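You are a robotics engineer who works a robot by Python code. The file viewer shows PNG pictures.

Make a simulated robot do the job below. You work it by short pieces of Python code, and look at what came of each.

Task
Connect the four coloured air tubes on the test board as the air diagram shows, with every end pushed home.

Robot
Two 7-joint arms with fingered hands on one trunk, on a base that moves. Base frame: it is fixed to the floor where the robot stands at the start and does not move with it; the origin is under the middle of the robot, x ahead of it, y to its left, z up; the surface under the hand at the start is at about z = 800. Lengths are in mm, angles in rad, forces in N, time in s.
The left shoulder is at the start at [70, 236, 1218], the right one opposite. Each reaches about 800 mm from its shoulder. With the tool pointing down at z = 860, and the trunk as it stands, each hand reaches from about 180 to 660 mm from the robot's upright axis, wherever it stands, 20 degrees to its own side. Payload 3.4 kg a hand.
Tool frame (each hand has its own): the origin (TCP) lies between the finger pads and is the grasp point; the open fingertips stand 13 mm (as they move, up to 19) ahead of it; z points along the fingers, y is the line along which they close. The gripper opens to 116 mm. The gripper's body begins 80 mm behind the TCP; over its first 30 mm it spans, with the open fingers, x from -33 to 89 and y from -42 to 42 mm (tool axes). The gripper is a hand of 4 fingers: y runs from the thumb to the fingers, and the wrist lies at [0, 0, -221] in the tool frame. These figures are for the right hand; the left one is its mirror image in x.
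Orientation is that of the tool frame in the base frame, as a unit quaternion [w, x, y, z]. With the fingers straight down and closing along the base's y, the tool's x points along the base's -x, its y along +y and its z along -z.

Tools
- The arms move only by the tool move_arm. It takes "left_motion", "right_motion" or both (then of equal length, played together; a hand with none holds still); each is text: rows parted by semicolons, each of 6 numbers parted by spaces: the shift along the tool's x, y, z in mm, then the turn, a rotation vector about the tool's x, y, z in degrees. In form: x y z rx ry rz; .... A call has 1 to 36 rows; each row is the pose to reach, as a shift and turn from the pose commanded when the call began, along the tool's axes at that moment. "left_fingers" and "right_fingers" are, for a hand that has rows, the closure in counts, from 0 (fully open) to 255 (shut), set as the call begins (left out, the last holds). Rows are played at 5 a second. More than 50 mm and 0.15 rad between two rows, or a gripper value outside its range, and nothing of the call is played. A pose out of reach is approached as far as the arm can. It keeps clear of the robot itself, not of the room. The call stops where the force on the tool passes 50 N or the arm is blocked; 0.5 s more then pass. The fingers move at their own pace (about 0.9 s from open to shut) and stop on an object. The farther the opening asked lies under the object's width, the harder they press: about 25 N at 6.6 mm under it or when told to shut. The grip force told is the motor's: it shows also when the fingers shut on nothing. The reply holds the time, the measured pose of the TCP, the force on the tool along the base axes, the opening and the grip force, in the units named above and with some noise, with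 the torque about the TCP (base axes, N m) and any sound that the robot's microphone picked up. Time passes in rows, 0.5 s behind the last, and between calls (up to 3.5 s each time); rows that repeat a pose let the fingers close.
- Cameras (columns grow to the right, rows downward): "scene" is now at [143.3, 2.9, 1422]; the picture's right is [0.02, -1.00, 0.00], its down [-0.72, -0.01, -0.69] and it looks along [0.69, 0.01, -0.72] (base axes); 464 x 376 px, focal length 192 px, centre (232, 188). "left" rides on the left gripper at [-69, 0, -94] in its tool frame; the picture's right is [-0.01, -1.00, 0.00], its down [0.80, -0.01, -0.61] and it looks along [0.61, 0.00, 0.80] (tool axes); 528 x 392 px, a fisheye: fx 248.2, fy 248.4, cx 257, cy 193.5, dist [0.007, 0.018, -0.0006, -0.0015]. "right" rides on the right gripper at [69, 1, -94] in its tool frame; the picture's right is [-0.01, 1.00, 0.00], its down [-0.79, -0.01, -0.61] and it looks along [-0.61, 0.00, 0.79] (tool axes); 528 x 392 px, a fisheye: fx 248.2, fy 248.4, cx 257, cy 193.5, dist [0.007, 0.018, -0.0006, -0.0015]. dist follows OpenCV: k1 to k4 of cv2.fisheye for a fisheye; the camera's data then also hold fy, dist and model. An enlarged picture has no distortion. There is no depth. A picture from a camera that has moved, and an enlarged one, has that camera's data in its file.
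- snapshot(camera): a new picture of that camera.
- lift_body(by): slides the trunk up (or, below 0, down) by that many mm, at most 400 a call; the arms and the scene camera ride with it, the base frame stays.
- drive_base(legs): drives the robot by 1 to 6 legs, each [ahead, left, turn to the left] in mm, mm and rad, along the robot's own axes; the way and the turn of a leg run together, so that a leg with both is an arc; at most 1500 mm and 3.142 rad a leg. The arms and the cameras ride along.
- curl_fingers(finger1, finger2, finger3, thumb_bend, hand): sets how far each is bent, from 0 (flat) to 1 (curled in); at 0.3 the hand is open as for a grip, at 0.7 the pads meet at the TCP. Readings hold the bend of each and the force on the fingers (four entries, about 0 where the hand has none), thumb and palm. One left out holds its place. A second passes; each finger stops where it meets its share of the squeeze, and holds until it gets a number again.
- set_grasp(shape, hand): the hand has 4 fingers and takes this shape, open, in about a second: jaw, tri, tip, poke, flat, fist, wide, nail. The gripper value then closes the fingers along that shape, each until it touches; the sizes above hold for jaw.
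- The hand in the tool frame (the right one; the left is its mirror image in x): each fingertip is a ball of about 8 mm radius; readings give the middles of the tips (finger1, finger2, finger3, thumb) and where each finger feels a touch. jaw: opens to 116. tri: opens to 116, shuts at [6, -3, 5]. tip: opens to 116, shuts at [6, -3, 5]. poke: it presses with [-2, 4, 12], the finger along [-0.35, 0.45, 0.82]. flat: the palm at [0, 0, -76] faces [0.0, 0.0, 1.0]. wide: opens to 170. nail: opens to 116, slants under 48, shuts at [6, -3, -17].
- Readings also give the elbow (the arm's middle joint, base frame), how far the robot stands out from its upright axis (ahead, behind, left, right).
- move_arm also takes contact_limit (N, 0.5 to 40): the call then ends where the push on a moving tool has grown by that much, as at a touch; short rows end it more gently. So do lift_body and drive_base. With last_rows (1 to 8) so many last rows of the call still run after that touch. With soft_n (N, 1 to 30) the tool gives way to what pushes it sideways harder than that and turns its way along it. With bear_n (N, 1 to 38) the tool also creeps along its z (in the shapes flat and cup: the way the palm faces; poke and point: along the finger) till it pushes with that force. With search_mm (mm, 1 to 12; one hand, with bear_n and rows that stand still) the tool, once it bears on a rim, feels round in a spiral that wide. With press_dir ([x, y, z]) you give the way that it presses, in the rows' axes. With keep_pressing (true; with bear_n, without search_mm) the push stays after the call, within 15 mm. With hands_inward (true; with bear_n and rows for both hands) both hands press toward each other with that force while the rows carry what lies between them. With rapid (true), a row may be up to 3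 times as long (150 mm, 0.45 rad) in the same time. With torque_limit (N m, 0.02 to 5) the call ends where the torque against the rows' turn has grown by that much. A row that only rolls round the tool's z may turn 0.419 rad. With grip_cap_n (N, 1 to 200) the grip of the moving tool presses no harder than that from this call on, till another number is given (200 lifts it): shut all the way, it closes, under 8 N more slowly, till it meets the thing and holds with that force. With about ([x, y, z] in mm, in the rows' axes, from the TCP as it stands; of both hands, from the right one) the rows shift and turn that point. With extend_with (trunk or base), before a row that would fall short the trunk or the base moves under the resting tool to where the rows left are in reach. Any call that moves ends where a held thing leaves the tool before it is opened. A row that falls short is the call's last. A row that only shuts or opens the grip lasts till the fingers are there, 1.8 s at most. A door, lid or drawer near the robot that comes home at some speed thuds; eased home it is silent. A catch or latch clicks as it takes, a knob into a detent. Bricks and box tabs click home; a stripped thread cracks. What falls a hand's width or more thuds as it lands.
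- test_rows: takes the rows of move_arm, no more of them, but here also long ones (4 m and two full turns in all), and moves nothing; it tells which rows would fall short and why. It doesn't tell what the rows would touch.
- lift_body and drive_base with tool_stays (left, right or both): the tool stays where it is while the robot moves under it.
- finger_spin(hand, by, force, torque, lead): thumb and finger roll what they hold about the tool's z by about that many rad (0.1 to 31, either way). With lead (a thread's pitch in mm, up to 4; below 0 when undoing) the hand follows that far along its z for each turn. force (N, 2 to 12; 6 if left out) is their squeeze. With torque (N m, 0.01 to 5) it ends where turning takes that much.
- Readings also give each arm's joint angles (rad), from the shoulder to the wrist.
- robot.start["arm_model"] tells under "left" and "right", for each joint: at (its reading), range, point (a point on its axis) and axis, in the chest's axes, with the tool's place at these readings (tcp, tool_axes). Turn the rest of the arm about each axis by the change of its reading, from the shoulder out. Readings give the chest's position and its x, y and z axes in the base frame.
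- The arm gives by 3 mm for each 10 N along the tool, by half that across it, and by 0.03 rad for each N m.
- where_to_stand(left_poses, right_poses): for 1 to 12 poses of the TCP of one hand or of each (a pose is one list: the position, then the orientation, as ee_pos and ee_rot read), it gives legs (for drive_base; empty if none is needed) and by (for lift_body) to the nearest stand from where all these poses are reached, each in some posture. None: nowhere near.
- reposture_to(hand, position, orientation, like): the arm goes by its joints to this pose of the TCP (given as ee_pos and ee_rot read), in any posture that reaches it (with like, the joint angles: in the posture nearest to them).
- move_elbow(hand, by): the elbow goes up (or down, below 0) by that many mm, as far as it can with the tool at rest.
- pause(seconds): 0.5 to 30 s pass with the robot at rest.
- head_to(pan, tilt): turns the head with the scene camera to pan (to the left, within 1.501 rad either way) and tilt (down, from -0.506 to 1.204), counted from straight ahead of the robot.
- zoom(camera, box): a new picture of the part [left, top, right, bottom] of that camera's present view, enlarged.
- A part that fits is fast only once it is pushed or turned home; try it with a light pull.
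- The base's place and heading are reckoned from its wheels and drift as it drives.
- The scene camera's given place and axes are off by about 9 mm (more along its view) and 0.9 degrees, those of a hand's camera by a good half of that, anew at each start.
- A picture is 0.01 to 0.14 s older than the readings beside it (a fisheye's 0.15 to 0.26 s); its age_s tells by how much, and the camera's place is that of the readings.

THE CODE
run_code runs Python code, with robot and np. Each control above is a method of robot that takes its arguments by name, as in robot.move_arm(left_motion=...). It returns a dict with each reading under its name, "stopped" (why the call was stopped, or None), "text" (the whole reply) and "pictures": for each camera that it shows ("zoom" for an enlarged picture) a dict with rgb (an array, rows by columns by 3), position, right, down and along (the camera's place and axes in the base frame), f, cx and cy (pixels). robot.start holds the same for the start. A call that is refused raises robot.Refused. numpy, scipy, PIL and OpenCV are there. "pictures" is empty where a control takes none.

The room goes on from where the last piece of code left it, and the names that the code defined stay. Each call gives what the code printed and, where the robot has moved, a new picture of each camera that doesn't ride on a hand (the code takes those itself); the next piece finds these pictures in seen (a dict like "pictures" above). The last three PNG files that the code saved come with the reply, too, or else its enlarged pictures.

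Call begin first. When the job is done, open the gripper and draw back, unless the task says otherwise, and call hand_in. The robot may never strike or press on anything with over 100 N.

Request:
begin()

```text
The code runs in /workdir/runs/start0.
time_s: 0.0
left_ee_pos: [416.6, 318.3, 1094.3]
left_ee_rot: [-0.002, -0.001, 1.0, -0.001]
left_contact_force: [-0.5, 0.6, 0.4]
left_moment: [0.01, 0.01, 0.0]
left_gripper_width: 115.9
left_finger_force: 0.0
left_shape: jaw
left_bend: [0.3, 0.3, 0.3, 0.3]
left_finger forces: [0.0, 0.0, 0.0, 0.0, 0.0, 0.1]
left_fingertips: [[-18.5, 65.8, 5.1], [18.4, 65.6, 4.8], [19.0, -66.3, 4.8], [-18.6, -65.9, 5.2]]
left_joint angles: [1.326, 1.229, -0.976, 1.977, 1.641, -1.936, 2.309]
left_elbow: [182.0, 487.0, 1204.5]
right_ee_pos: [480.6, -97.0, 1048.1]
right_ee_rot: [-0.001, -0.001, 1.0, -0.001]
right_contact_force: [0.3, -0.9, -0.2]
right_moment: [0.0, 0.0, 0.0]
right_gripper_width: 116.2
right_finger_force: 0.2
right_shape: jaw
right_bend: [0.3, 0.3, 0.3, 0.3]
right_finger forces: [0.0, 0.1, 0.1, 0.0, 0.0, 0.0]
right_fingertips: [[19.1, 65.4, 4.9], [-18.9, 66.0, 6.3], [-19.5, -65.8, 4.9], [19.0, -66.2, 4.0]]
right_joint angles: [1.272, 0.456, -1.037, 1.662, -1.826, 1.979, 2.651]
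right_elbow: [322.6, -336.5, 1157.0]
trunk travel left (down, up): [-725.0, 215.0]
robot x, y, heading: [2.1, 0.4, 0.0]
stands out: [528.0, 263.0, 558.0, 407.0]
chest position: [3.3, 1.4, 1218.7]
chest axes: [[1.0, 0.0, -0.0028], [0.0, 1.0, -0.0009], [0.0028, 0.0009, 1.0]]
head pan, tilt: [0.019, 0.801]
at 0 s; pictures: scene
```

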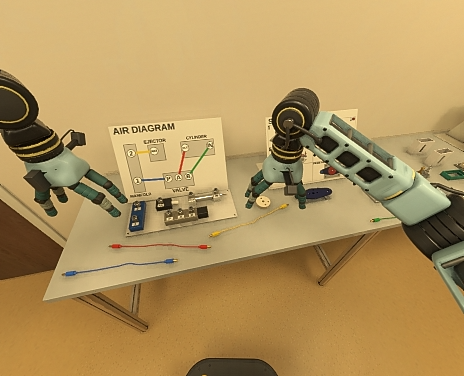

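```python
import json
from PIL import Image
print(robot.start.keys())
print({k:v for k,v in robot.start['pictures']['scene'].items() if k!='rgb'})
print(robot.start['arm_model'])
r=robot.zoom(camera='scene',box=[100,110,240,210]); 
r=robot.zoom(camera='scene',box=[115,175,245,245]);
r=robot.zoom(camera='scene',box=[250,100,464,260]);
print(r['text'])
```

```text
dict_keys(['stopped', 'text', 'time_s', 'left_ee_pos', 'left_ee_rot', 'left_contact_force', 'left_moment', 'left_gripper_width', 'left_finger_force', 'left_shape', 'left_bend', 'left_finger forces', 'left_fingertips', 'left_joint angles', 'left_elbow', 'right_ee_pos', 'right_ee_rot', 'right_contact_force', 'right_moment', 'right_gripper_width', 'right_finger_force', 'right_shape', 'right_bend', 'right_finger forces', 'right_fingertips', 'right_joint angles', 'right_elbow', 'trunk travel left (down, up)', 'robot x, y, heading', 'stands out', 'chest position', 'chest axes', 'head pan, tilt', 'pictures', 'arm_model'])
{'position': array([ 143.3,    2.9, 1422. ]), 'right': array([ 1.880e-02, -9.998e-01,  8.000e-04]), 'down': array([-0.7203, -0.0141, -0.6935]), 'along': array([ 0.6934,  0.0124, -0.7204]), 'f': 192.5, 'cx': 232.0, 'cy': 188.0, 'age_s': 0.04}
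{'left': {'at': [1.32628, 1.22941, -0.97634, 1.97763, 1.64009, -1.93505, 2.30837], 'range': [[-1.15192, 2.96706], [-0.40143, 2.56563], [-2.56563, 2.56563], [0.03491, 2.51327], [-2.86234, 2.86234], [-2.00713, 2.00713], [-3.00197, 3.00197]], 'point': [[66.6, 168.1, 0.4], [66.6, 235.0, 0.5], [93.3, 312.4, -6.0], [181.1, 484.8, -11.0], [266.8, 445.5, 25.8], [409.4, 315.9, 99.9], [409.6, 316.0, 44.9]], 'axis': [[0.0, -1.0, -0.0009], [0.2394, -0.0008, 0.9709], [-0.325, -0.9424, 0.0793], [0.3141, -0.1867, -0.9308], [-0.6905, 0.6279, -0.359], [-0.6717, -0.7408, -0.0036], [-0.0046, -0.0008, 1.0]], 'slides': [False, False, False, False, False, False, False], 'tcp': [410.4, 316.1, -121.5], 'tool_axes': [[-1.0, -0.0011, -0.0046], [-0.0011, 1.0, 0.0008], [0.0046, 0.0008, -1.0]]}, 'right': {'at': [1.27217, 0.45483, -1.03655, 1.66138, -1.82509, 1.9792, 2.65133], 'range': [[-1.15192, 2.96706], [-0.40143, 2.56563], [-2.56563, 2.56563], [0.03491, 2.51327], [-2.86234, 2.86234], [-2.00713, 2.00713], [-3.00197, 3.00197]], 'point': [[66.6, -170.2, 0.1], [66.6, -237.1, 0.1], [137.1, -273.2, -21.4], [316.3, -335.1, -60.8], [383.9, -267.0, -28.5], [472.7, -100.0, 54.0], [473.0, -99.9, -1.0]], 'axis': [[0.0, -1.0, -0.0009], [-0.2915, 0.0008, -0.9566], [0.8593, -0.4391, -0.2622], [0.0368, -0.4582, 0.8881], [0.4304, 0.8093, 0.3997], [-0.8822, 0.4709, -0.0037], [0.0046, 0.0008, -1.0]], 'slides': [False, False, False, False, False, False, False], 'tcp': [473.8, -99.8, -167.4], 'tool_axes': [[-1.0, 0.0001, -0.0046], [0.0001, 1.0, 0.0008], [0.0046, 0.0008, -1.0]]}}
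2.17 times; it has an f, cx and cy of its own
at 0 s; pictures: 002_zoom.png, 003_zoom.png, 004_zoom.png
```

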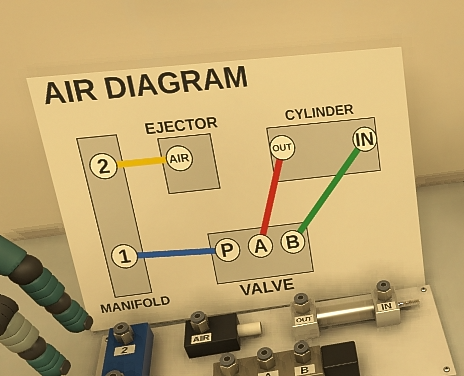

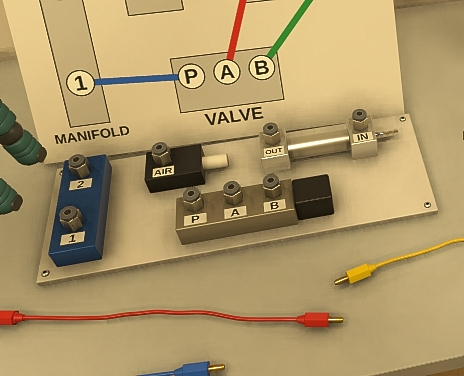

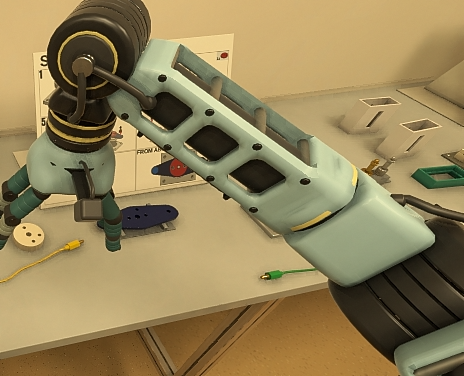

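```python
import cv2
from scipy.spatial.transform import Rotation as Rot
np.set_printoptions(precision=2,suppress=True,linewidth=160)
def q2R(q): return Rot.from_quat([q[1],q[2],q[3],q[0]]).as_matrix()
def R2q(R):
    q=Rot.from_matrix(R).as_quat(); return [q[3],q[0],q[1],q[2]]
def save(p,name,s=1):
    im=Image.fromarray(np.asarray(p['rgb']).astype(np.uint8))
    if s!=1: im=im.resize((int(im.width*s),int(im.height*s)),Image.LANCZOS)
    im.save(name)
def snap(c):
    r=robot.snapshot(camera=c); return r['pictures'][c]
pl=snap('left'); pr=snap('right')
print({k:v for k,v in pl.items() if k!='rgb'})
print({k:v for k,v in pr.items() if k!='rgb'})
save(pl,'a.png',2); save(pr,'b.png',2)
save(robot.start['pictures']['scene'],'c.png',2.5)
```

```text
{'position': array([ 486.3,  318.9, 1188.8]), 'right': array([ 0.01, -1.  ,  0.  ]), 'down': array([-0.79, -0.01,  0.61]), 'along': array([-0.61, -0.01, -0.79]), 'f': 248.2, 'cx': 257.0, 'cy': 193.5, 'fy': 248.4, 'dist': array([ 0.01,  0.02, -0.  , -0.  ]), 'model': 'fisheye', 'age_s': 0.153}
{'position': array([ 410.6,  -98.1, 1143.1]), 'right': array([ 0.01,  1.  , -0.  ]), 'down': array([ 0.8 , -0.01,  0.61]), 'along': array([ 0.61, -0.01, -0.8 ]), 'f': 248.2, 'cx': 257.0, 'cy': 193.5, 'fy': 248.4, 'dist': array([ 0.01,  0.02, -0.  , -0.  ]), 'model': 'fisheye', 'age_s': 0.186}
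at 0 s; pictures: a.png, b.png, c.png
```

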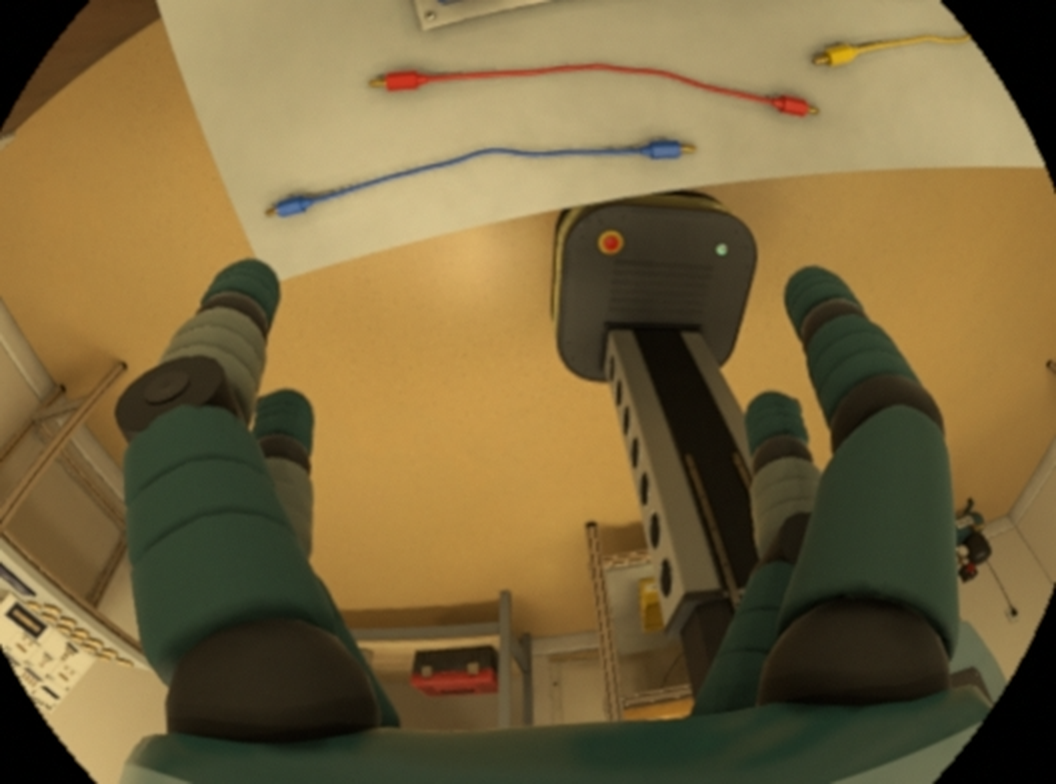

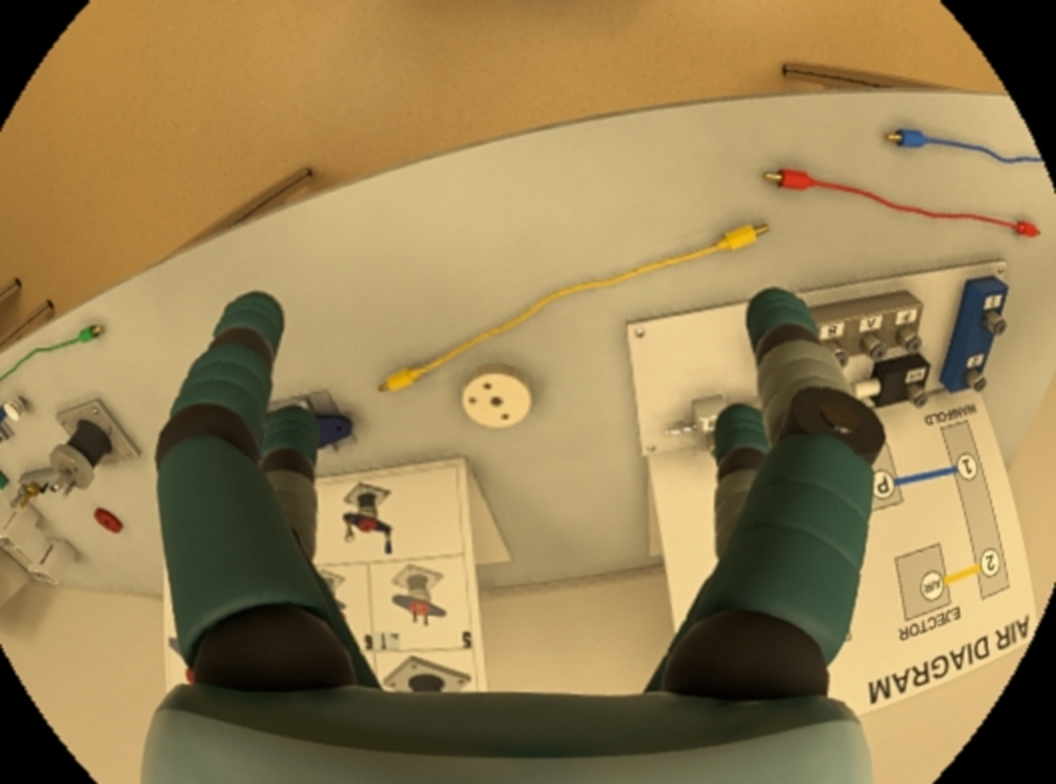

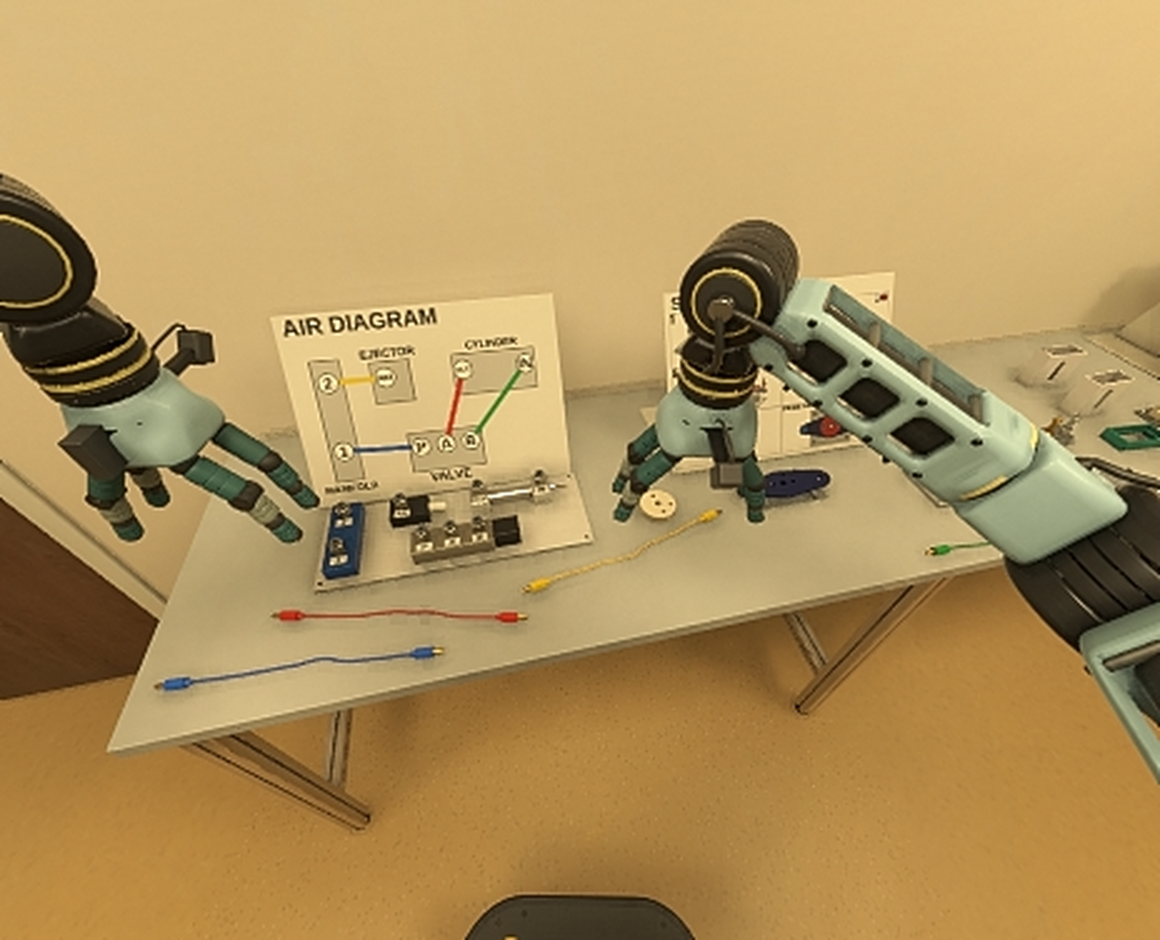

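```python
def cam_R(p): 
    M=np.array([p['right'],p['down'],p['along']],float).T
    u,s,vt=np.linalg.svd(M); return u@vt
def ray_c(p,u,v):
    fx=p['f']; fy=p.get('fy',fx)
    x=(u-p['cx'])/fx; y=(v-p['cy'])/fy
    if p.get('model')=='fisheye':
        td=np.hypot(x,y); k=p['dist']; t=td
        for i in range(20):
            t=td/(1+k[0]*t**2+k[1]*t**4+k[2]*t**6+k[3]*t**8)
        d=np.array([x/td*np.sin(t),y/td*np.sin(t),np.cos(t)]) if td>1e-9 else np.array([0,0,1.])
    else:
        d=np.array([x,y,1.]); d/=np.linalg.norm(d)
    return d
def ray(p,u,v): return np.array(p['position'],float),cam_R(p)@ray_c(p,u,v)
def onz(p,u,v,z):
    o,d=ray(p,u,v); return o+d*(z-o[2])/d[2]
def proj_c(p,c):
    fx=p['f']; fy=p.get('fy',fx)
    if p.get('model')=='fisheye':
        r=np.hypot(c[0],c[1]); t=np.arctan2(r,c[2]); k=p['dist']
        td=t*(1+k[0]*t**2+k[1]*t**4+k[2]*t**6+k[3]*t**8)
        return np.array([p['cx']+fx*td*c[0]/max(r,1e-9),p['cy']+fy*td*c[1]/max(r,1e-9)])
    return np.array([p['cx']+fx*c[0]/c[2],p['cy']+fy*c[1]/c[2]])
def proj(p,X): return proj_c(p,cam_R(p).T@(np.array(X,float)-p['position']))
def tri(rays):
    A=np.zeros((3,3));b=np.zeros(3)
    for o,d in rays:
        M=np.eye(3)-np.outer(d,d);A+=M;b+=M@o
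    X=np.linalg.solve(A,b)
    return X,[float(np.linalg.norm(np.cross(X-o,d))) for o,d in rays]
ps=robot.start['pictures']['scene']
# blue right tip, red right tip, yellow left tip, board corners
for n,a,b,c in [('blueR',(444/2.5,651/2.5),(695/2,149/2),(887/2,137/2)),('redR',(527/2.5,617/2.5),(817/2,111/2),(764/2,176/2)),('yelL',(524/2.5,591/2.5),(812/2,62/2),(767/2,227/2))]:
    print(n,tri([ray(ps,*a),ray(pl,*b),ray(pr,*c)]), onz(ps,*a,805))
for n,a in dict(blueL=(154,688),redL=(272,616),yelR=(721,511),green=(925,553),tableFL=(107,752),tableF2=(1003,566),bFL=(314,590),bFR=(594,544),bBR=(572,474)).items():
    print(n,onz(ps,a[0]/2.5,a[1]/2.5,802))
r=robot.head_to(pan=-0.7,tilt=0.7)
print(r['pictures'].keys())
```

```text
blueR (array([421.88, 183.3 , 803.36]), [14.842165499865777, 8.98470514275468, 9.03353625298868]) [405.56 185.   805.  ]
redR (array([470.89,  79.18, 803.7 ]), [13.721141523148264, 8.18291399051495, 7.517093123934362]) [455.2   81.14 805.  ]
yelL (array([510.5 ,  89.31, 803.21]), [12.616020348677145, 6.654469788979329, 7.57113484945738]) [495.01  89.24 805.  ]
blueL [353.2  536.52 802.  ]
redL [451.43 434.3  802.  ]
yelR [ 650.54 -221.23  802.  ]
green [ 573.63 -519.09  802.  ]
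tableFL [282.34 545.5  802.  ]
tableF2 [ 552.44 -625.14  802.  ]
bFL [492.5  392.42 802.  ]
bFR [580.5  -11.21 802.  ]
bBR [729.92  27.6  802.  ]
dict_keys([])
at 1 s; pictures: scene
```

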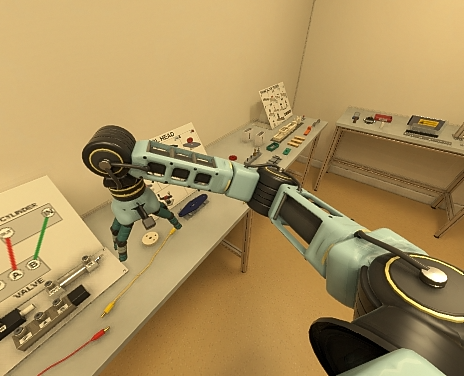

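```python
S={}
def upd(r):
    for k,v in r.items():
        if k not in('pictures',): S[k]=v
    return r
upd(robot.start)
def pose(h): return np.array(S[h+'_ee_pos'],float),q2R(S[h+'_ee_rot'])
def brief(h,r=None):
    p,R=pose(h)
    print(h,'t',S['time_s'],'stop',S.get('stopped'),'p',p,'z',R[:,2],'y',R[:,1],'F',S[h+'_contact_force'],'w',S[h+'_gripper_width'],'gf',S[h+'_finger_force'])
r=upd(robot.head_to(pan=0.35,tilt=0.75))
for sh in ['tri','nail','tip']:
    r=upd(robot.set_grasp(shape=sh,hand='left'))
    print(sh,r['left_fingertips'],r['left_gripper_width'],r['left_bend'])
    for c in [150,200,225,255]:
        r=upd(robot.move_arm(left_motion='0 0 0 0 0 0',left_fingers=c))
        print('  ',c,r['left_fingertips'],r['left_gripper_width'],r['left_bend'],r['left_finger_force'])
        if c==225: save(snap('left'),sh+'.png',1.5)
print(r['text'])
```

```text
tri [[-18.5, 65.8, 5.1], [18.4, 65.6, 4.8], [19.0, -66.3, 4.8], [-18.6, -65.9, 5.2]] 115.9 [0.3, 0.3, 0.3, 0.3]
   150 [[-19.1, 31.8, 4.0], [18.5, 31.6, 4.7], [19.6, -32.2, 4.7], [-18.6, -32.2, 4.0]] 47.5 [0.53, 0.53, 0.53, 0.54] 0.0
   200 [[-19.6, 20.2, 4.9], [19.2, 19.9, 5.0], [19.8, -20.8, 5.5], [-18.7, -19.8, 4.7]] 23.9 [0.62, 0.62, 0.62, 0.62] 0.1
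   225 [[-19.2, 12.2, 3.5], [18.8, 10.7, 2.8], [18.9, -12.5, 3.5], [-18.2, -13.1, 3.8]] 13.1 [0.68, 0.68, 0.68, 0.66] 0.1
   255 [[-19.2, 5.8, 5.7], [19.7, 4.7, 4.5], [19.2, -5.0, 4.0], [-19.1, -3.0, 2.8]] 0.2 [0.71, 0.72, 0.72, 0.71] 25.4
nail [[-19.6, 61.7, 6.6], [18.4, 56.6, 7.6], [19.1, -57.0, 8.1], [-19.2, -64.2, 4.8]] 115.1 [0.34, 0.36, 0.36, 0.3]
   150 [[-18.2, 27.1, -14.9], [18.9, 26.6, -13.7], [19.6, -27.2, -13.9], [-18.9, -28.2, -13.5]] 47.4 [0.59, 0.59, 0.59, 0.48] 0.1
   200 [[-19.1, 19.4, -17.6], [19.0, 19.8, -18.8], [19.0, -20.0, -18.3], [-19.4, -21.1, -17.3]] 25.1 [0.66, 0.67, 0.67, 0.48] 0.1
   225 [[-19.1, 14.5, -17.5], [18.5, 15.2, -17.2], [19.1, -14.8, -17.3], [-18.7, -15.3, -16.6]] 14.2 [0.71, 0.71, 0.71, 0.48] 0.1
   255 [[-19.2, 4.9, -18.5], [18.9, 5.0, -18.9], [19.2, -4.5, -18.3], [-20.2, -4.3, -19.8]] 0.0 [0.77, 0.77, 0.78, 0.56] 25.2
tip [[-17.9, 60.1, 6.6], [18.8, 59.3, 5.8], [19.4, -59.7, 5.5], [-18.2, -64.3, 4.3]] 112.2 [0.34, 0.35, 0.35, 0.31]
   150 [[-19.3, 31.8, 3.3], [19.8, 32.0, 4.0], [18.7, -31.7, 4.4], [-18.5, -32.0, 5.1]] 48.7 [0.53, 0.54, 0.53, 0.53] 0.0
   200 [[-18.9, 20.3, 3.6], [19.7, 19.9, 4.4], [18.8, -20.4, 4.6], [-18.6, -19.4, 5.3]] 24.9 [0.62, 0.62, 0.62, 0.62] 0.0
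   225 [[-19.1, 11.1, 3.7], [18.6, 10.4, 3.0], [19.7, -10.3, 2.5], [-18.9, -12.1, 3.3]] 12.4 [0.69, 0.69, 0.69, 0.66] 0.0
   255 [[-18.8, 7.2, 4.5], [18.8, 5.1, 4.5], [18.7, -5.5, 3.1], [-18.8, -2.9, 3.5]] 0.0 [0.71, 0.72, 0.71, 0.7] 24.8
time_s: 23.7
left_ee_pos: [415.5, 316.9, 1094.2]
left_ee_rot: [-0.002, -0.001, 1.0, -0.001]
left_contact_force: [0.1, -0.5, 0.9]
left_mean force: [-0.12, -0.11, 0.18]
left_moment: [-0.04, -0.02, 0.02]
left_gripper_width: 0.0
left_finger_force: 24.8
left_shape: tip
left_bend: [0.71, 0.72, 0.71, 0.7]
left_finger forces: [0.1, 0.1, 0.0, 0.0, 0.1, 0.0]
left_fingertips: [[-18.8, 7.2, 4.5], [18.8, 5.1, 4.5], [18.7, -5.5, 3.1], [-18.8, -2.9, 3.5]]
left_joint angles: [1.326, 1.229, -0.976, 1.981, 1.644, -1.937, 2.313]
left_elbow: [187.1, 484.4, 1207.4]
right_ee_pos: [480.7, -96.8, 1048.1]
right_ee_rot: [-0.001, -0.001, 1.0, -0.001]
right_contact_force: [0.5, -0.4, 0.2]
right_mean force: [0.02, 0.02, -0.07]
right_moment: [0.01, 0.0, -0.01]
right_gripper_width: 116.2
right_finger_force: 0.0
right_shape: jaw
right_bend: [0.3, 0.3, 0.3, 0.3]
right_finger forces: [0.1, 0.1, 0.1, 0.1, 0.0, 0.0]
right_fingertips: [[19.1, 65.4, 4.9], [-18.9, 66.0, 6.3], [-19.5, -65.8, 4.9], [19.0, -66.2, 4.0]]
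right_joint angles: [1.272, 0.454, -1.037, 1.658, -1.826, 1.979, 2.651]
right_elbow: [319.8, -332.8, 1156.1]
left joints allow a turn about the tool's z of: [5.236, -0.698]
trunk travel left (down, up): [-725.0, 215.0]
robot x, y, heading: [2.1, 0.4, 0.0]
stands out: [528.0, 263.0, 558.0, 406.0]
chest position: [3.3, 1.5, 1218.7]
chest axes: [[1.0, 0.0, -0.0028], [0.0, 1.0, -0.0009], [0.0028, 0.0009, 1.0]]
head pan, tilt: [0.351, 0.75]
at 24 s; pictures: scene, tri.png, nail.png, tip.png
```

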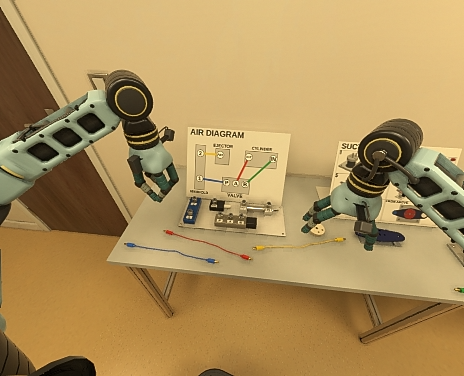

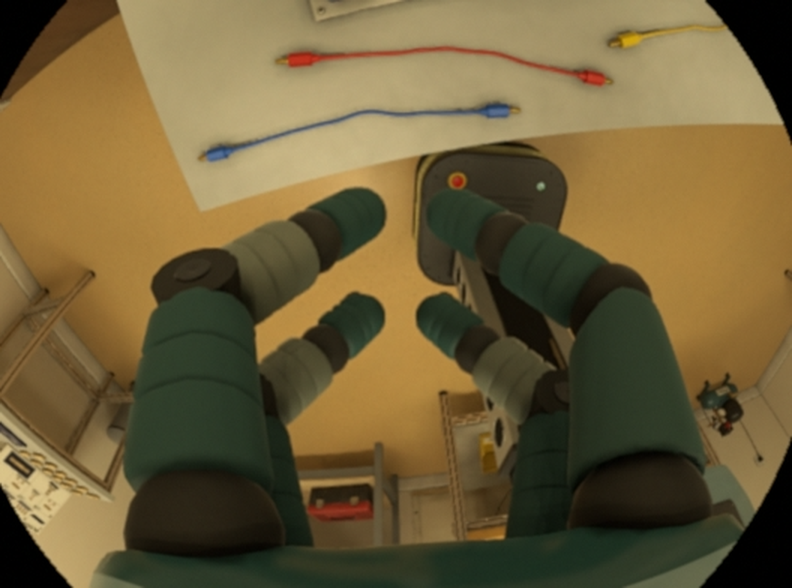

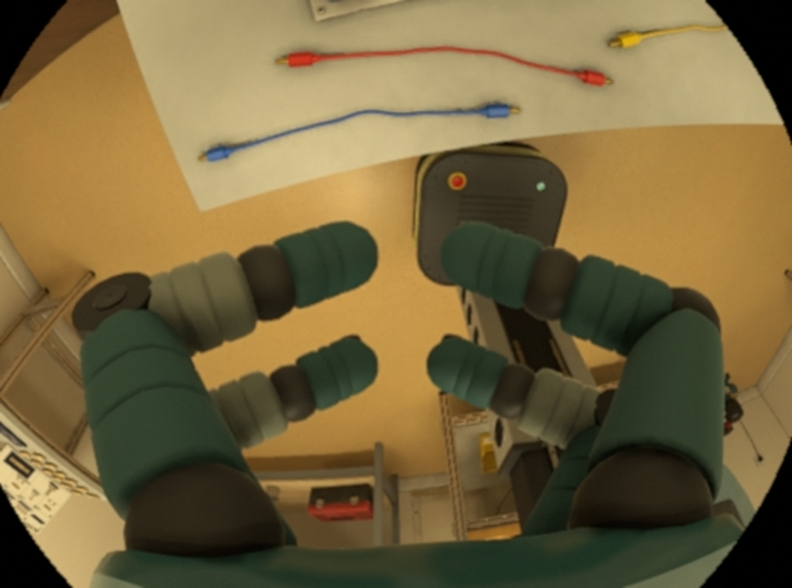

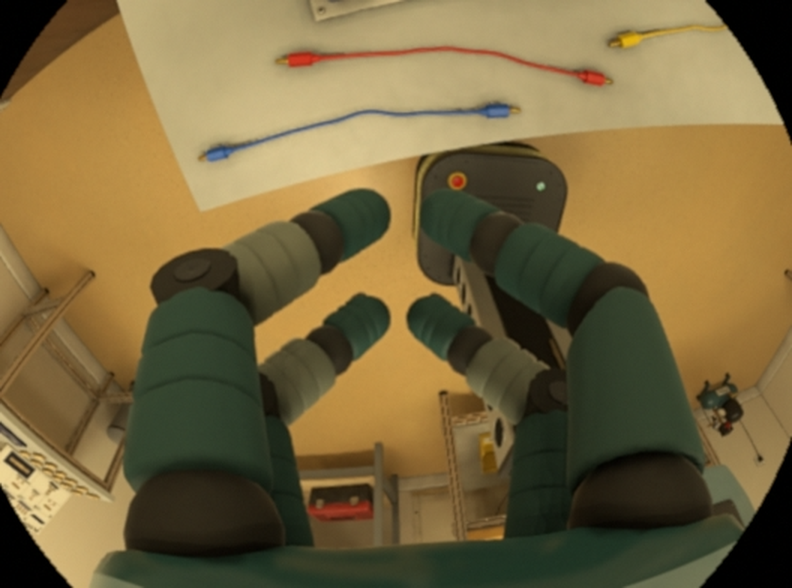

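```python
from scipy.spatial.transform import Slerp
def rows_to(h,wps,step=30,astep=0.12,start=None):
    p0,R0=pose(h) if start is None else start
    rows=[];pa,Ra=p0,R0
    for (pb,Rb) in wps:
        pb=np.array(pb,float)
        if Rb is None: Rb=Ra
        rv=Rot.from_matrix(Ra.T@Rb).as_rotvec()
        n=int(max(1,np.ceil(np.linalg.norm(pb-pa)/step),np.ceil(np.linalg.norm(rv)/astep)))
        for i in range(1,n+1):
            t=i/n;p=pa+(pb-pa)*t;R=Ra@Rot.from_rotvec(rv*t).as_matrix()
            rows.append(np.r_[R0.T@(p-p0),np.degrees(Rot.from_matrix(R0.T@R).as_rotvec())])
        pa,Ra=pb,Rb
    return rows
def fmt(rows): return '; '.join(' '.join('%.2f'%x for x in r) for r in rows)
def test(h,wps,**k):
    rows=rows_to(h,wps,step=k.get('step',150),astep=k.get('astep',0.5))
    r=robot.test_rows(**{h+'_motion':fmt(rows)}); return r['text']
def go(h,p,R=None,step=30,astep=0.12,fingers=None,hold=0,quiet=False,wps=None,**k):
    if wps is None: wps=[(p,R)]
    rows=rows_to(h,wps,step,astep)
    rows+= [rows[-1]]*hold
    assert len(rows)<=36,len(rows)
    a={h+'_motion':fmt(rows)}
    if fingers is not None: a[h+'_fingers']=int(fingers)
    r=upd(robot.move_arm(**a,**k))
    if not quiet:
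        brief(h)
        if r['stopped']: print('STOPPED',r['stopped'])
    for l in r['text'].split('\n'):
        if any(w in l.lower() for w in('sound','heard','short','click','thud','reach')): print('  >>',l)
    return r
def Rzy(z,y):
    z=np.array(z,float);z/=np.linalg.norm(z);y=np.array(y,float);y=y-z*(y@z);y/=np.linalg.norm(y)
    return np.array([np.cross(y,z),y,z]).T
def zoomat(c,X=None,half=45,uv=None,name=None,s=1.5):
    if uv is None:
        p=snap(c); uv=proj(p,X)
    W,H=(464,376) if c=='scene' else (528,392)
    hw=half; hh=half*H/W
    u=min(max(uv[0],hw),W-hw); v=min(max(uv[1],hh),H-hh)
    r=robot.zoom(camera=c,box=[int(round(u-hw)),int(round(v-hh)),int(round(u+hw)),int(round(v+hh))])
    z=r['pictures']['zoom']
    if name: save(z,name,s)
    return z
r=upd(robot.set_grasp(shape='jaw',hand='left'))
p,R=pose('left')
print(test('left',[([465,400,900],R)]))
```

```text
every row is in reach
left fingertips at the last pose, as now bent (base frame): [[484.0, 462.0, 895.0], [446.0, 462.0, 895.0], [447.0, 339.0, 894.0], [485.0, 336.0, 896.0]]
at 25 s; pictures: scene
```

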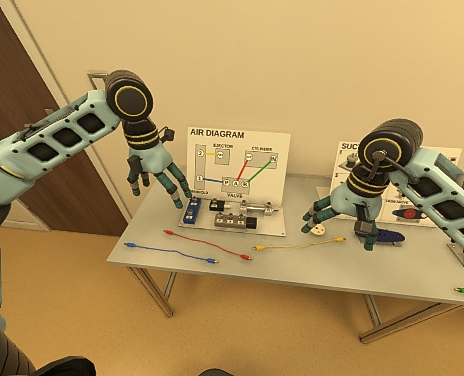

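```python
Rd=Rzy([0,0,-1],[0,1,0])
go('left',[470,410,880],Rd)
p1=snap('left'); save(p1,'a.png',2)
z1=zoomat('left',[467,410,806],half=60,name='b.png')
print({k:v for k,v in z1.items() if k!='rgb'}, z1['rgb'].shape)
```

```text
left t 26.9 stop None p [469.2 411.7 881. ] z [ 0.  0. -1.] y [0. 1. 0.] F [-0.1, 1.2, -0.1] w 116.2 gf 0.1
{'position': array([539.3, 412.8, 974.2]), 'right': array([ 0.01, -1.  ,  0.  ]), 'down': array([-0.8 , -0.01,  0.61]), 'along': array([-0.61, -0.01, -0.8 ]), 'f': 1006.9, 'cx': 250.2, 'cy': 529.6, 'age_s': 0.156} (528, 528, 3)
at 27 s; pictures: scene, a.png, b.png
```

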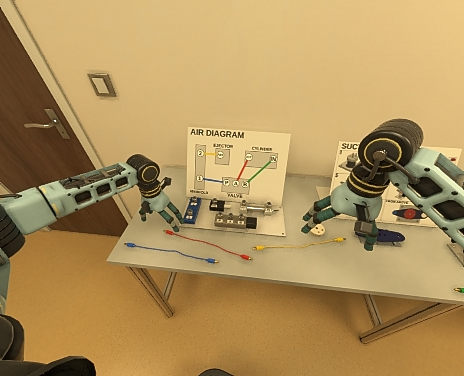

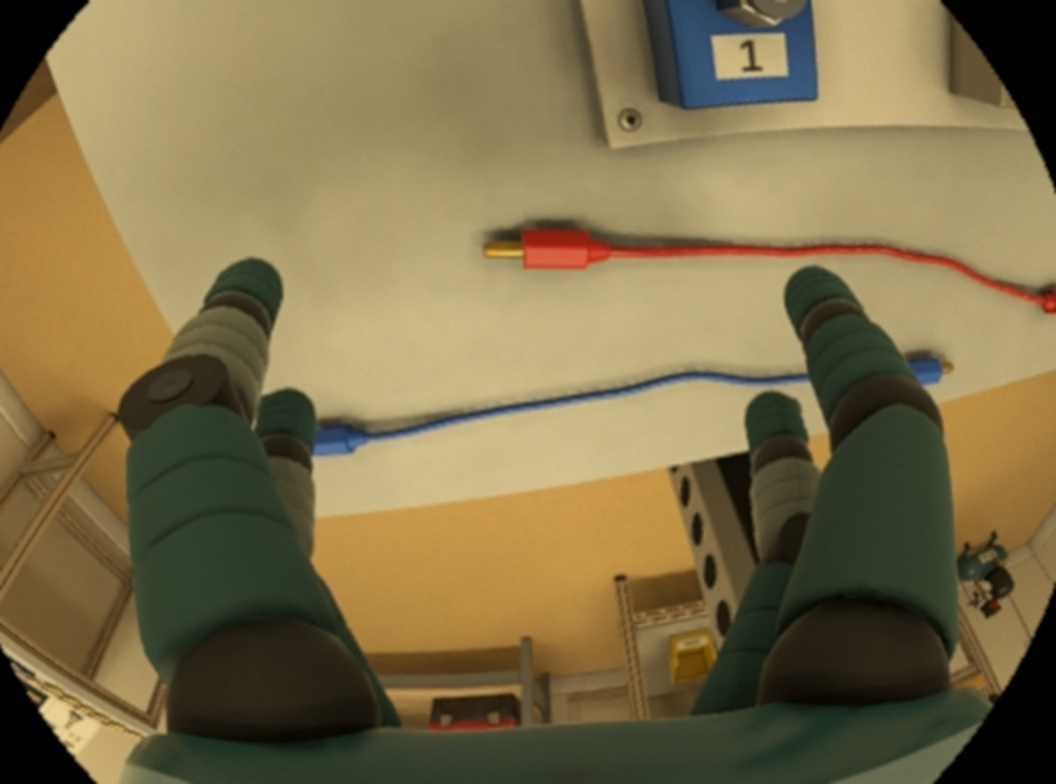

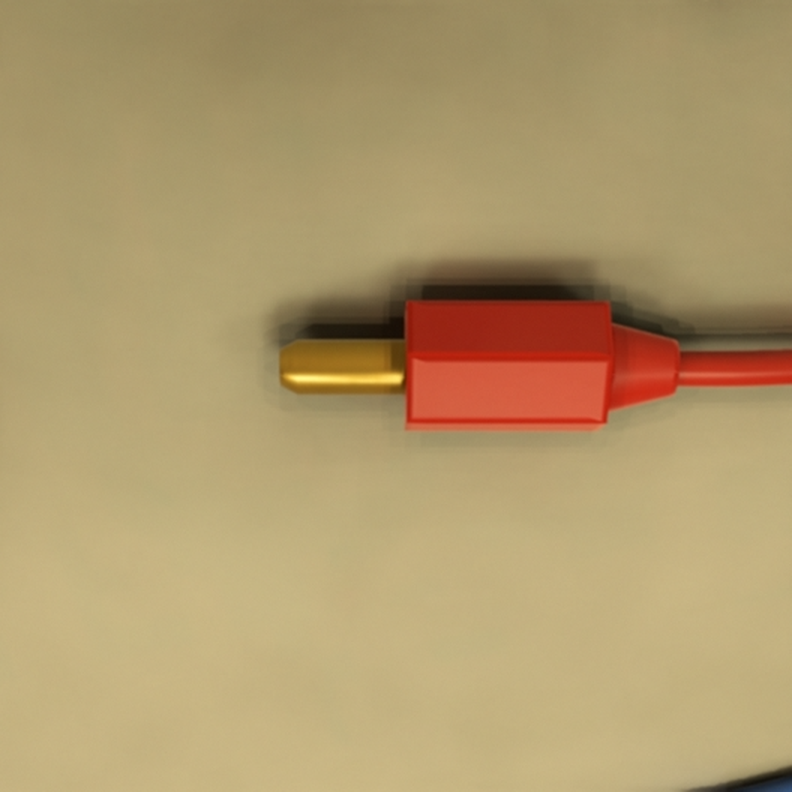

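```python
go('left',[440,410,960],Rd)
for b in [0,0.1,0.2,0.45,0.6,0.8,0.9,1.0]:
    r=upd(robot.curl_fingers(hand='left',finger1=0.3,finger2=b,finger3=min(b,0.3),thumb_bend=0.3))
    print(b,r['left_fingertips'],r['left_bend'],r['left_finger forces'])
save(snap('left'),'a.png',1.5)
r=upd(robot.curl_fingers(hand='left',finger3=1.0))
print(r['left_fingertips'],r['left_bend'],r['left_finger forces'])
save(snap('left'),'b.png',1.5)
z=zoomat('scene',pose('left')[0]+[0,0,40],half=60,name='c.png')
print(r['text'])
```

```text
left t 28.2 stop None p [444.  408.9 958.9] z [ 0.  0. -1.] y [-0.  1. -0.] F [-0.3, -0.5, 0.1] w 116.2 gf 0.0
0 [[-19.4, 66.4, 5.2], [18.9, 90.1, -9.7], [18.8, -91.1, -9.0], [-19.4, -66.0, 4.2]] [0.3, 0.02, 0.02, 0.3] [0.1, 0.1, 0.0, 0.0, 0.0, 0.0]
0.1 [[-19.4, 66.4, 5.2], [19.7, 83.9, -4.5], [18.7, -84.0, -4.6], [-19.4, -66.0, 4.2]] [0.3, 0.09, 0.1, 0.3] [0.0, 0.0, 0.0, 0.0, 0.0, 0.0]
0.2 [[-19.4, 66.4, 5.2], [19.7, 75.1, -0.6], [18.9, -75.8, 0.3], [-19.4, -66.0, 4.2]] [0.3, 0.2, 0.2, 0.3] [0.0, 0.0, 0.0, 0.0, 0.0, 0.0]
0.45 [[-19.4, 66.4, 5.2], [18.8, 52.0, 4.8], [18.9, -65.5, 4.8], [-19.4, -66.0, 4.2]] [0.3, 0.4, 0.3, 0.3] [0.0, 0.0, 0.0, 0.0, 0.0, 0.0]
0.6 [[-19.4, 66.4, 5.2], [19.0, 23.1, 5.0], [18.9, -65.5, 4.8], [-19.4, -66.0, 4.2]] [0.3, 0.6, 0.3, 0.3] [0.0, 0.1, 0.0, 0.0, 0.0, 0.0]
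0.8 [[-19.4, 66.4, 5.2], [18.4, -5.7, -5.3], [18.9, -65.5, 4.8], [-19.4, -66.0, 4.2]] [0.3, 0.79, 0.3, 0.3] [0.0, 0.1, 0.0, 0.1, 0.0, 0.1]
0.9 [[-19.4, 66.4, 5.2], [18.6, -17.5, -23.2], [18.9, -65.5, 4.8], [-19.4, -66.0, 4.2]] [0.3, 0.9, 0.3, 0.3] [0.1, 0.0, 0.2, 0.0, 0.0, 0.0]
1.0 [[-19.4, 66.4, 5.2], [18.9, -21.5, -39.4], [18.9, -65.5, 4.8], [-19.4, -66.0, 4.2]] [0.3, 0.99, 0.3, 0.3] [0.0, 0.0, 0.1, 0.1, 0.0, 0.0]
[[-19.4, 66.4, 5.2], [19.5, -21.1, -40.7], [18.5, -16.2, 8.5], [-19.4, -66.0, 4.2]] [0.3, 1.0, 0.63, 0.3] [0.0, 0.0, 0.1, 0.0, 0.0, 0.0]
time_s: 38.1
left_ee_pos: [444.1, 408.5, 958.9]
left_ee_rot: [0.001, 0.0, 1.0, -0.001]
left_contact_force: [-0.1, 0.2, -0.8]
left_mean force: [-0.08, -0.17, 0.09]
left_moment: [-0.02, 0.0, 0.01]
left_gripper_width: 116.8
left_finger_force: 0.2
left_shape: fingers
left_bend: [0.3, 1.0, 0.63, 0.3]
left_finger forces: [0.0, 0.0, 0.1, 0.0, 0.0, 0.0]
left_fingertips: [[-19.4, 66.4, 5.2], [19.5, -21.1, -40.7], [18.5, -16.2, 8.5], [-19.4, -66.0, 4.2]]
left_joint angles: [1.014, 1.349, -1.052, 1.775, 1.45, -1.566, 1.965]
left_elbow: [146.8, 498.4, 1185.3]
right_ee_pos: [480.7, -96.7, 1048.1]
right_ee_rot: [-0.001, -0.001, 1.0, -0.001]
right_contact_force: [0.4, 0.7, 0.6]
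right_mean force: [-0.14, 0.12, 0.18]
right_moment: [0.02, 0.01, -0.02]
right_gripper_width: 116.2
right_finger_force: 0.1
right_shape: jaw
right_bend: [0.3, 0.3, 0.3, 0.3]
right_finger forces: [0.0, 0.1, 0.0, 0.1, 0.0, 0.0]
right_fingertips: [[19.1, 65.4, 4.9], [-18.9, 66.0, 6.3], [-19.5, -65.8, 4.9], [19.0, -66.2, 4.0]]
right_joint angles: [1.272, 0.454, -1.037, 1.658, -1.826, 1.979, 2.651]
right_elbow: [319.8, -332.8, 1156.1]
trunk travel left (down, up): [-725.0, 215.0]
robot x, y, heading: [2.1, 0.4, 0.0]
stands out: [539.0, 263.0, 563.0, 406.0]
chest position: [3.2, 1.7, 1218.7]
chest axes: [[1.0, 0.0, -0.0027], [0.0, 1.0, -0.0011], [0.0027, 0.0011, 1.0]]
head pan, tilt: [0.351, 0.75]
at 38 s; pictures: scene, a.png, b.png, c.png
```

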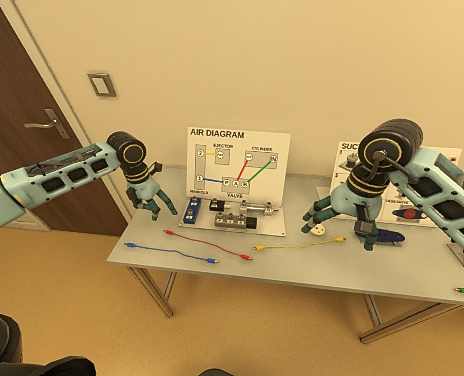

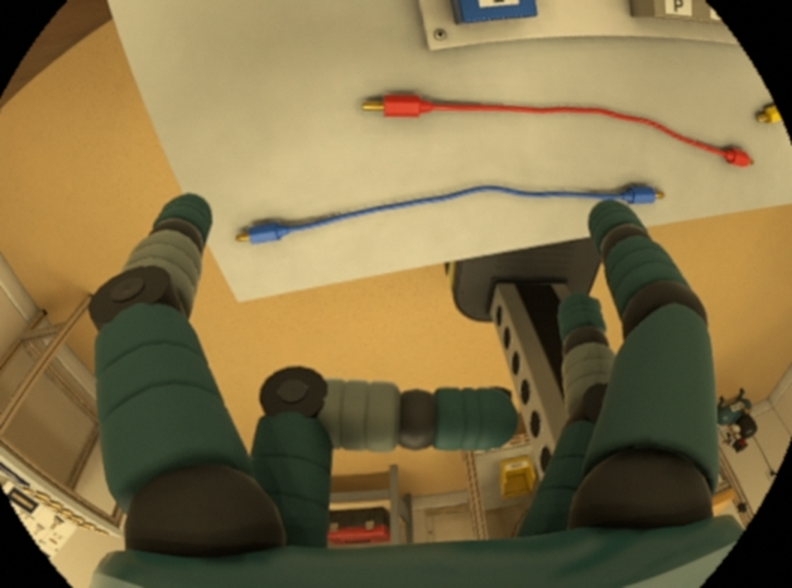

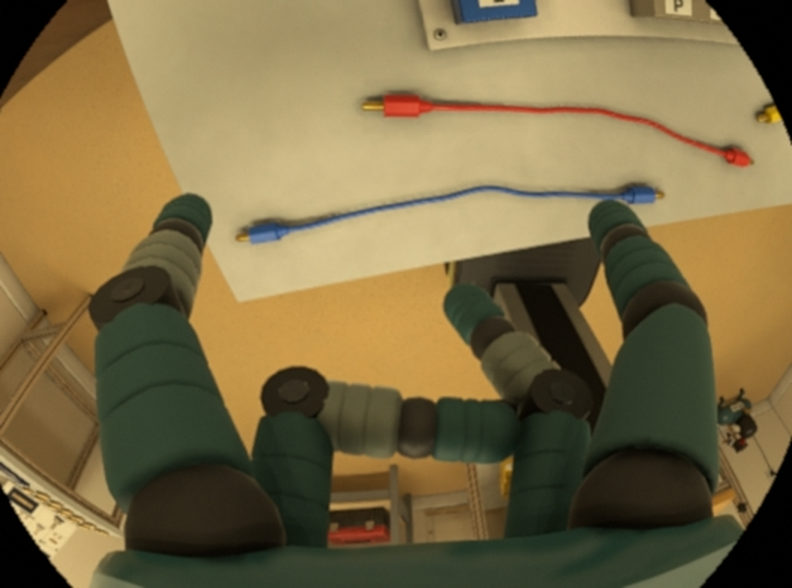

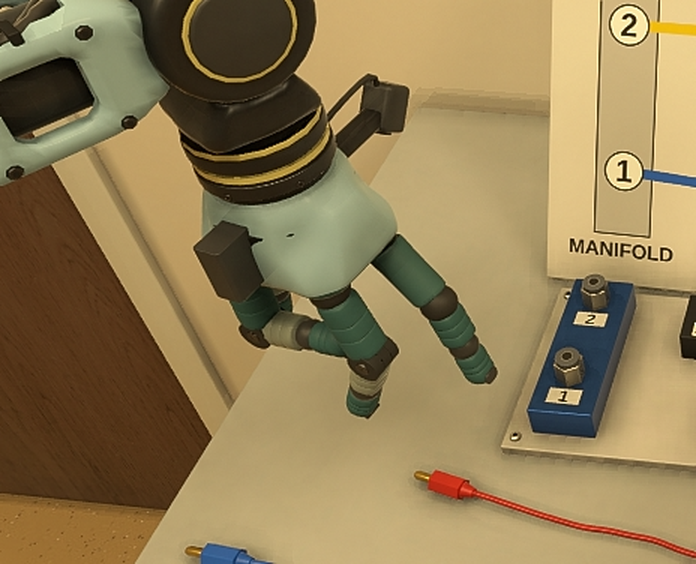

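```python
r=upd(robot.curl_fingers(hand='left',finger3=0.3))
r=upd(robot.set_grasp(shape='jaw',hand='left'))
# board axes (estimate)
th=np.radians(13); ex=np.array([np.cos(th),np.sin(th),0]); ey=np.array([-np.sin(th),np.cos(th),0]); ez=np.array([0,0,1.])
def Rins(h,tau,yaw):
    # tool z along heading yaw, tau below horizontal, camera on top
    f=np.array([np.cos(yaw),np.sin(yaw),0]); z=f*np.cos(tau)-ez*np.sin(tau); c=f*np.sin(tau)+ez*np.cos(tau)
    x=c if h=='right' else -c
    return np.array([x,np.cross(z,x),z]).T
for tau in [0,15,30,45]:
  for yaw in [-45,-15,13]:
    R=Rins('left',np.radians(tau),np.radians(yaw))
    out=robot.where_to_stand(left_poses=[[560,340,885]+R2q(R),[650,120,885]+R2q(R)])
    print(tau,yaw,out['text'] if isinstance(out,dict) else out)
```

```text
0 -45 legs: []
by: -200.0
0 -15 legs: []
by: -100.0
0 13 legs: []
by: -100.0
15 -45 legs: []
by: -100.0
15 -15 legs: []
by: 0.0
15 13 legs: []
by: -100.0
30 -45 legs: []
by: -100.0
30 -15 legs: []
by: 0.0
30 13 legs: []
by: -100.0
45 -45 legs: [[75.0, 0.0, 0.0]]
by: 0.0
45 -15 legs: []
by: 0.0
45 13 legs: []
by: -100.0
at 40 s; pictures: scene
```

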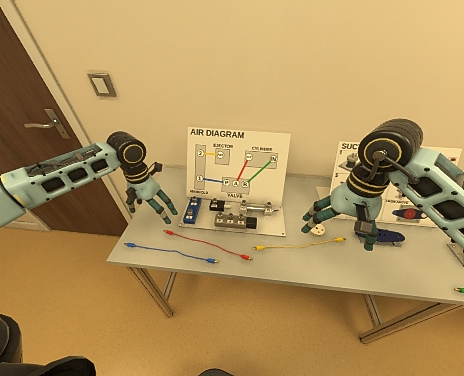

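```python
R=Rins('left',np.radians(50),np.radians(-5))
print(test('left',[([520,330,980],R),([560,230,980],R),([600,110,980],R)]))
```

```text
every row is in reach
left fingertips at the last pose, as now bent (base frame): [[621.0, 174.0, 988.0], [592.0, 175.0, 963.0], [580.0, 45.0, 963.0], [609.0, 43.0, 988.0]]
at 40 s; pictures: scene
```

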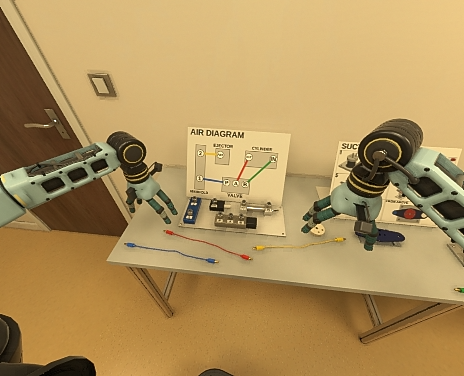

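```python
go('right',[430,-400,1080],Rd)
go('left',[520,330,970],R,hold=2)
views=[]
def view(h,name=None,s=2):
    p=snap(h); p['tp'],p['tR']=pose(h); 
    if name: save(p,name,s)
    return p
v=view('left','a.png'); views.append(v)
save(snap('right'),'b.png',2)
```

```text
right t 43.9 stop None p [ 428.2 -402.3 1078.6] z [-0. -0. -1.] y [-0.  1. -0.] F [0.4, -0.4, 0.6] w 116.2 gf 0.0
left t 46.8 stop None p [518.4 330.8 968.9] z [ 0.64 -0.05 -0.77] y [0.09 1.   0.01] F [0.5, 0.2, 0.1] w 115.8 gf 0.1
at 47 s; pictures: scene, a.png, b.png
```

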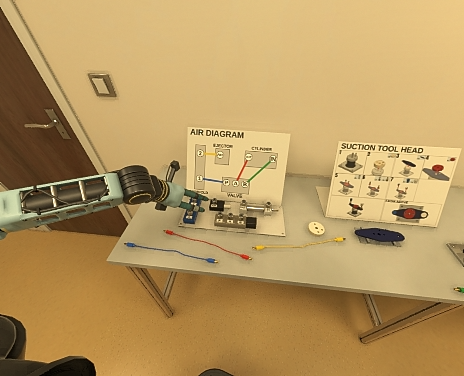

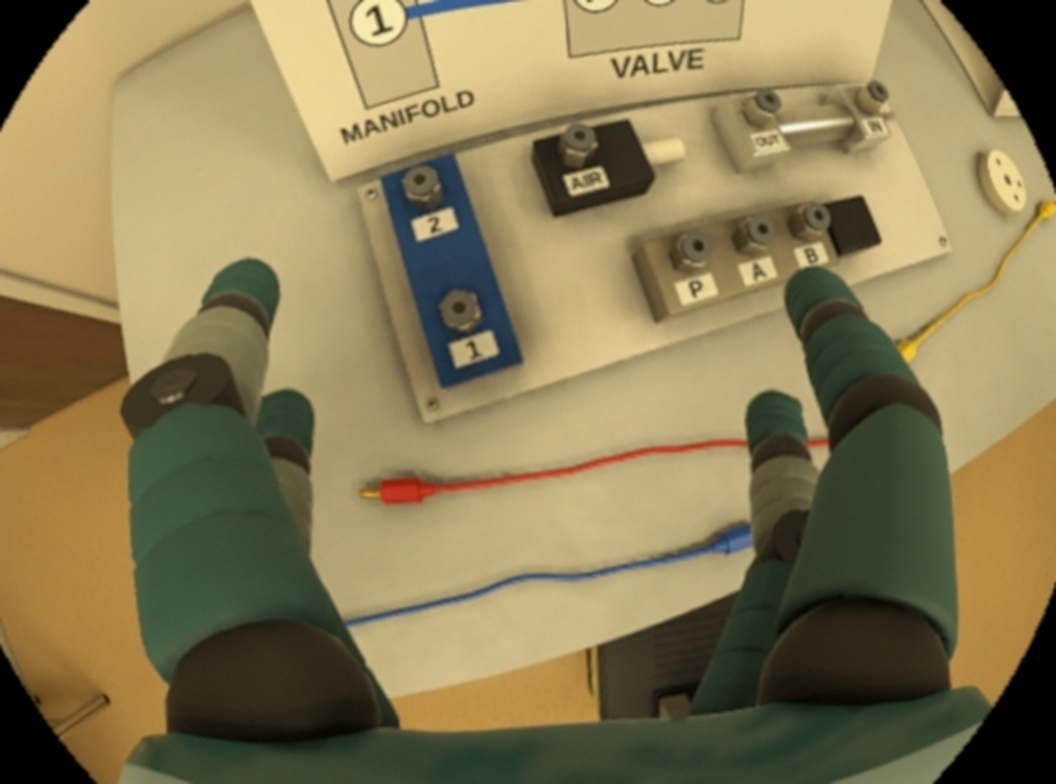

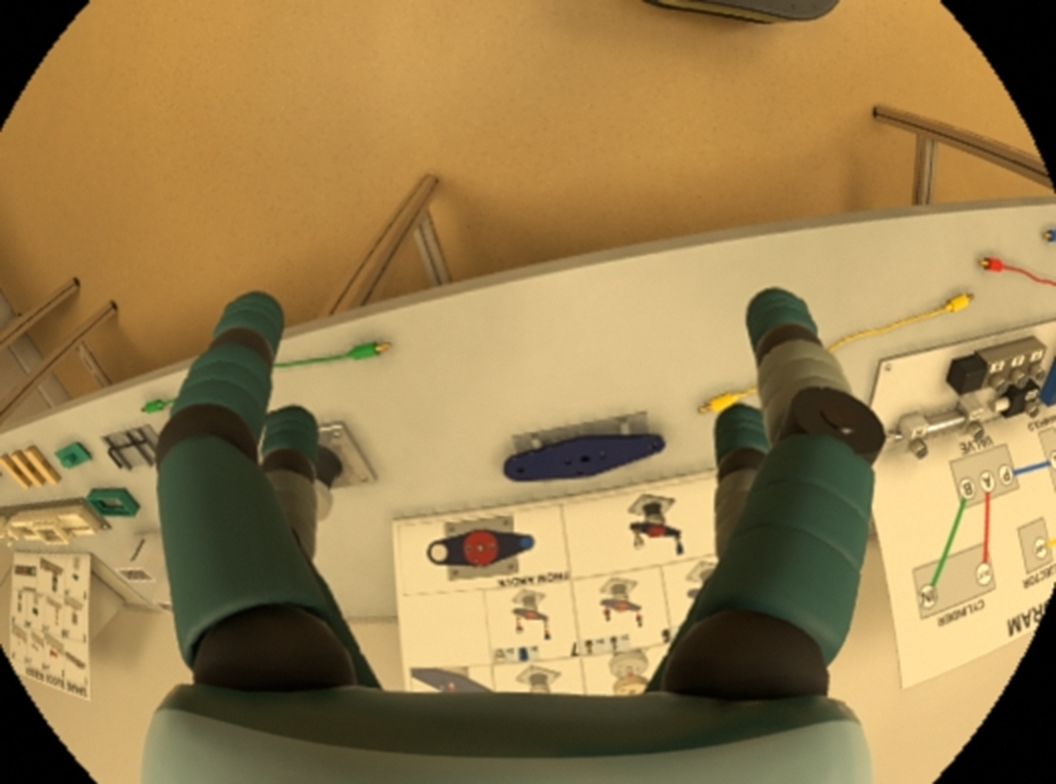

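```python
go('left',[560,220,960],Rins('left',np.radians(50),np.radians(10)),hold=2)
v=view('left','a.png'); views.append(v)
go('left',[600,110,950],Rins('left',np.radians(35),np.radians(-5)),hold=2)
v=view('left','b.png'); views.append(v)
print(v['position'],v['right'].tolist(),S['left_ee_pos'],S['left_ee_rot'])
```

```text
left t 48.5 stop None p [558.9 219.  960.6] z [ 0.63  0.11 -0.77] y [-0.17  0.98 -0.  ] F [0.6, 0.2, 0.0] w 115.8 gf 0.0
left t 50.3 stop None p [601.1 111.2 947.8] z [ 0.82 -0.07 -0.57] y [0.09 1.   0.  ] F [-0.1, 0.4, -0.5] w 115.8 gf 0.0
[ 562.   114.8 1058.6] [-0.088, -0.9961, 0.0024] [601.1, 111.2, 947.8] [0.462, 0.042, 0.886, -0.02]
at 50 s; pictures: scene, a.png, b.png
```

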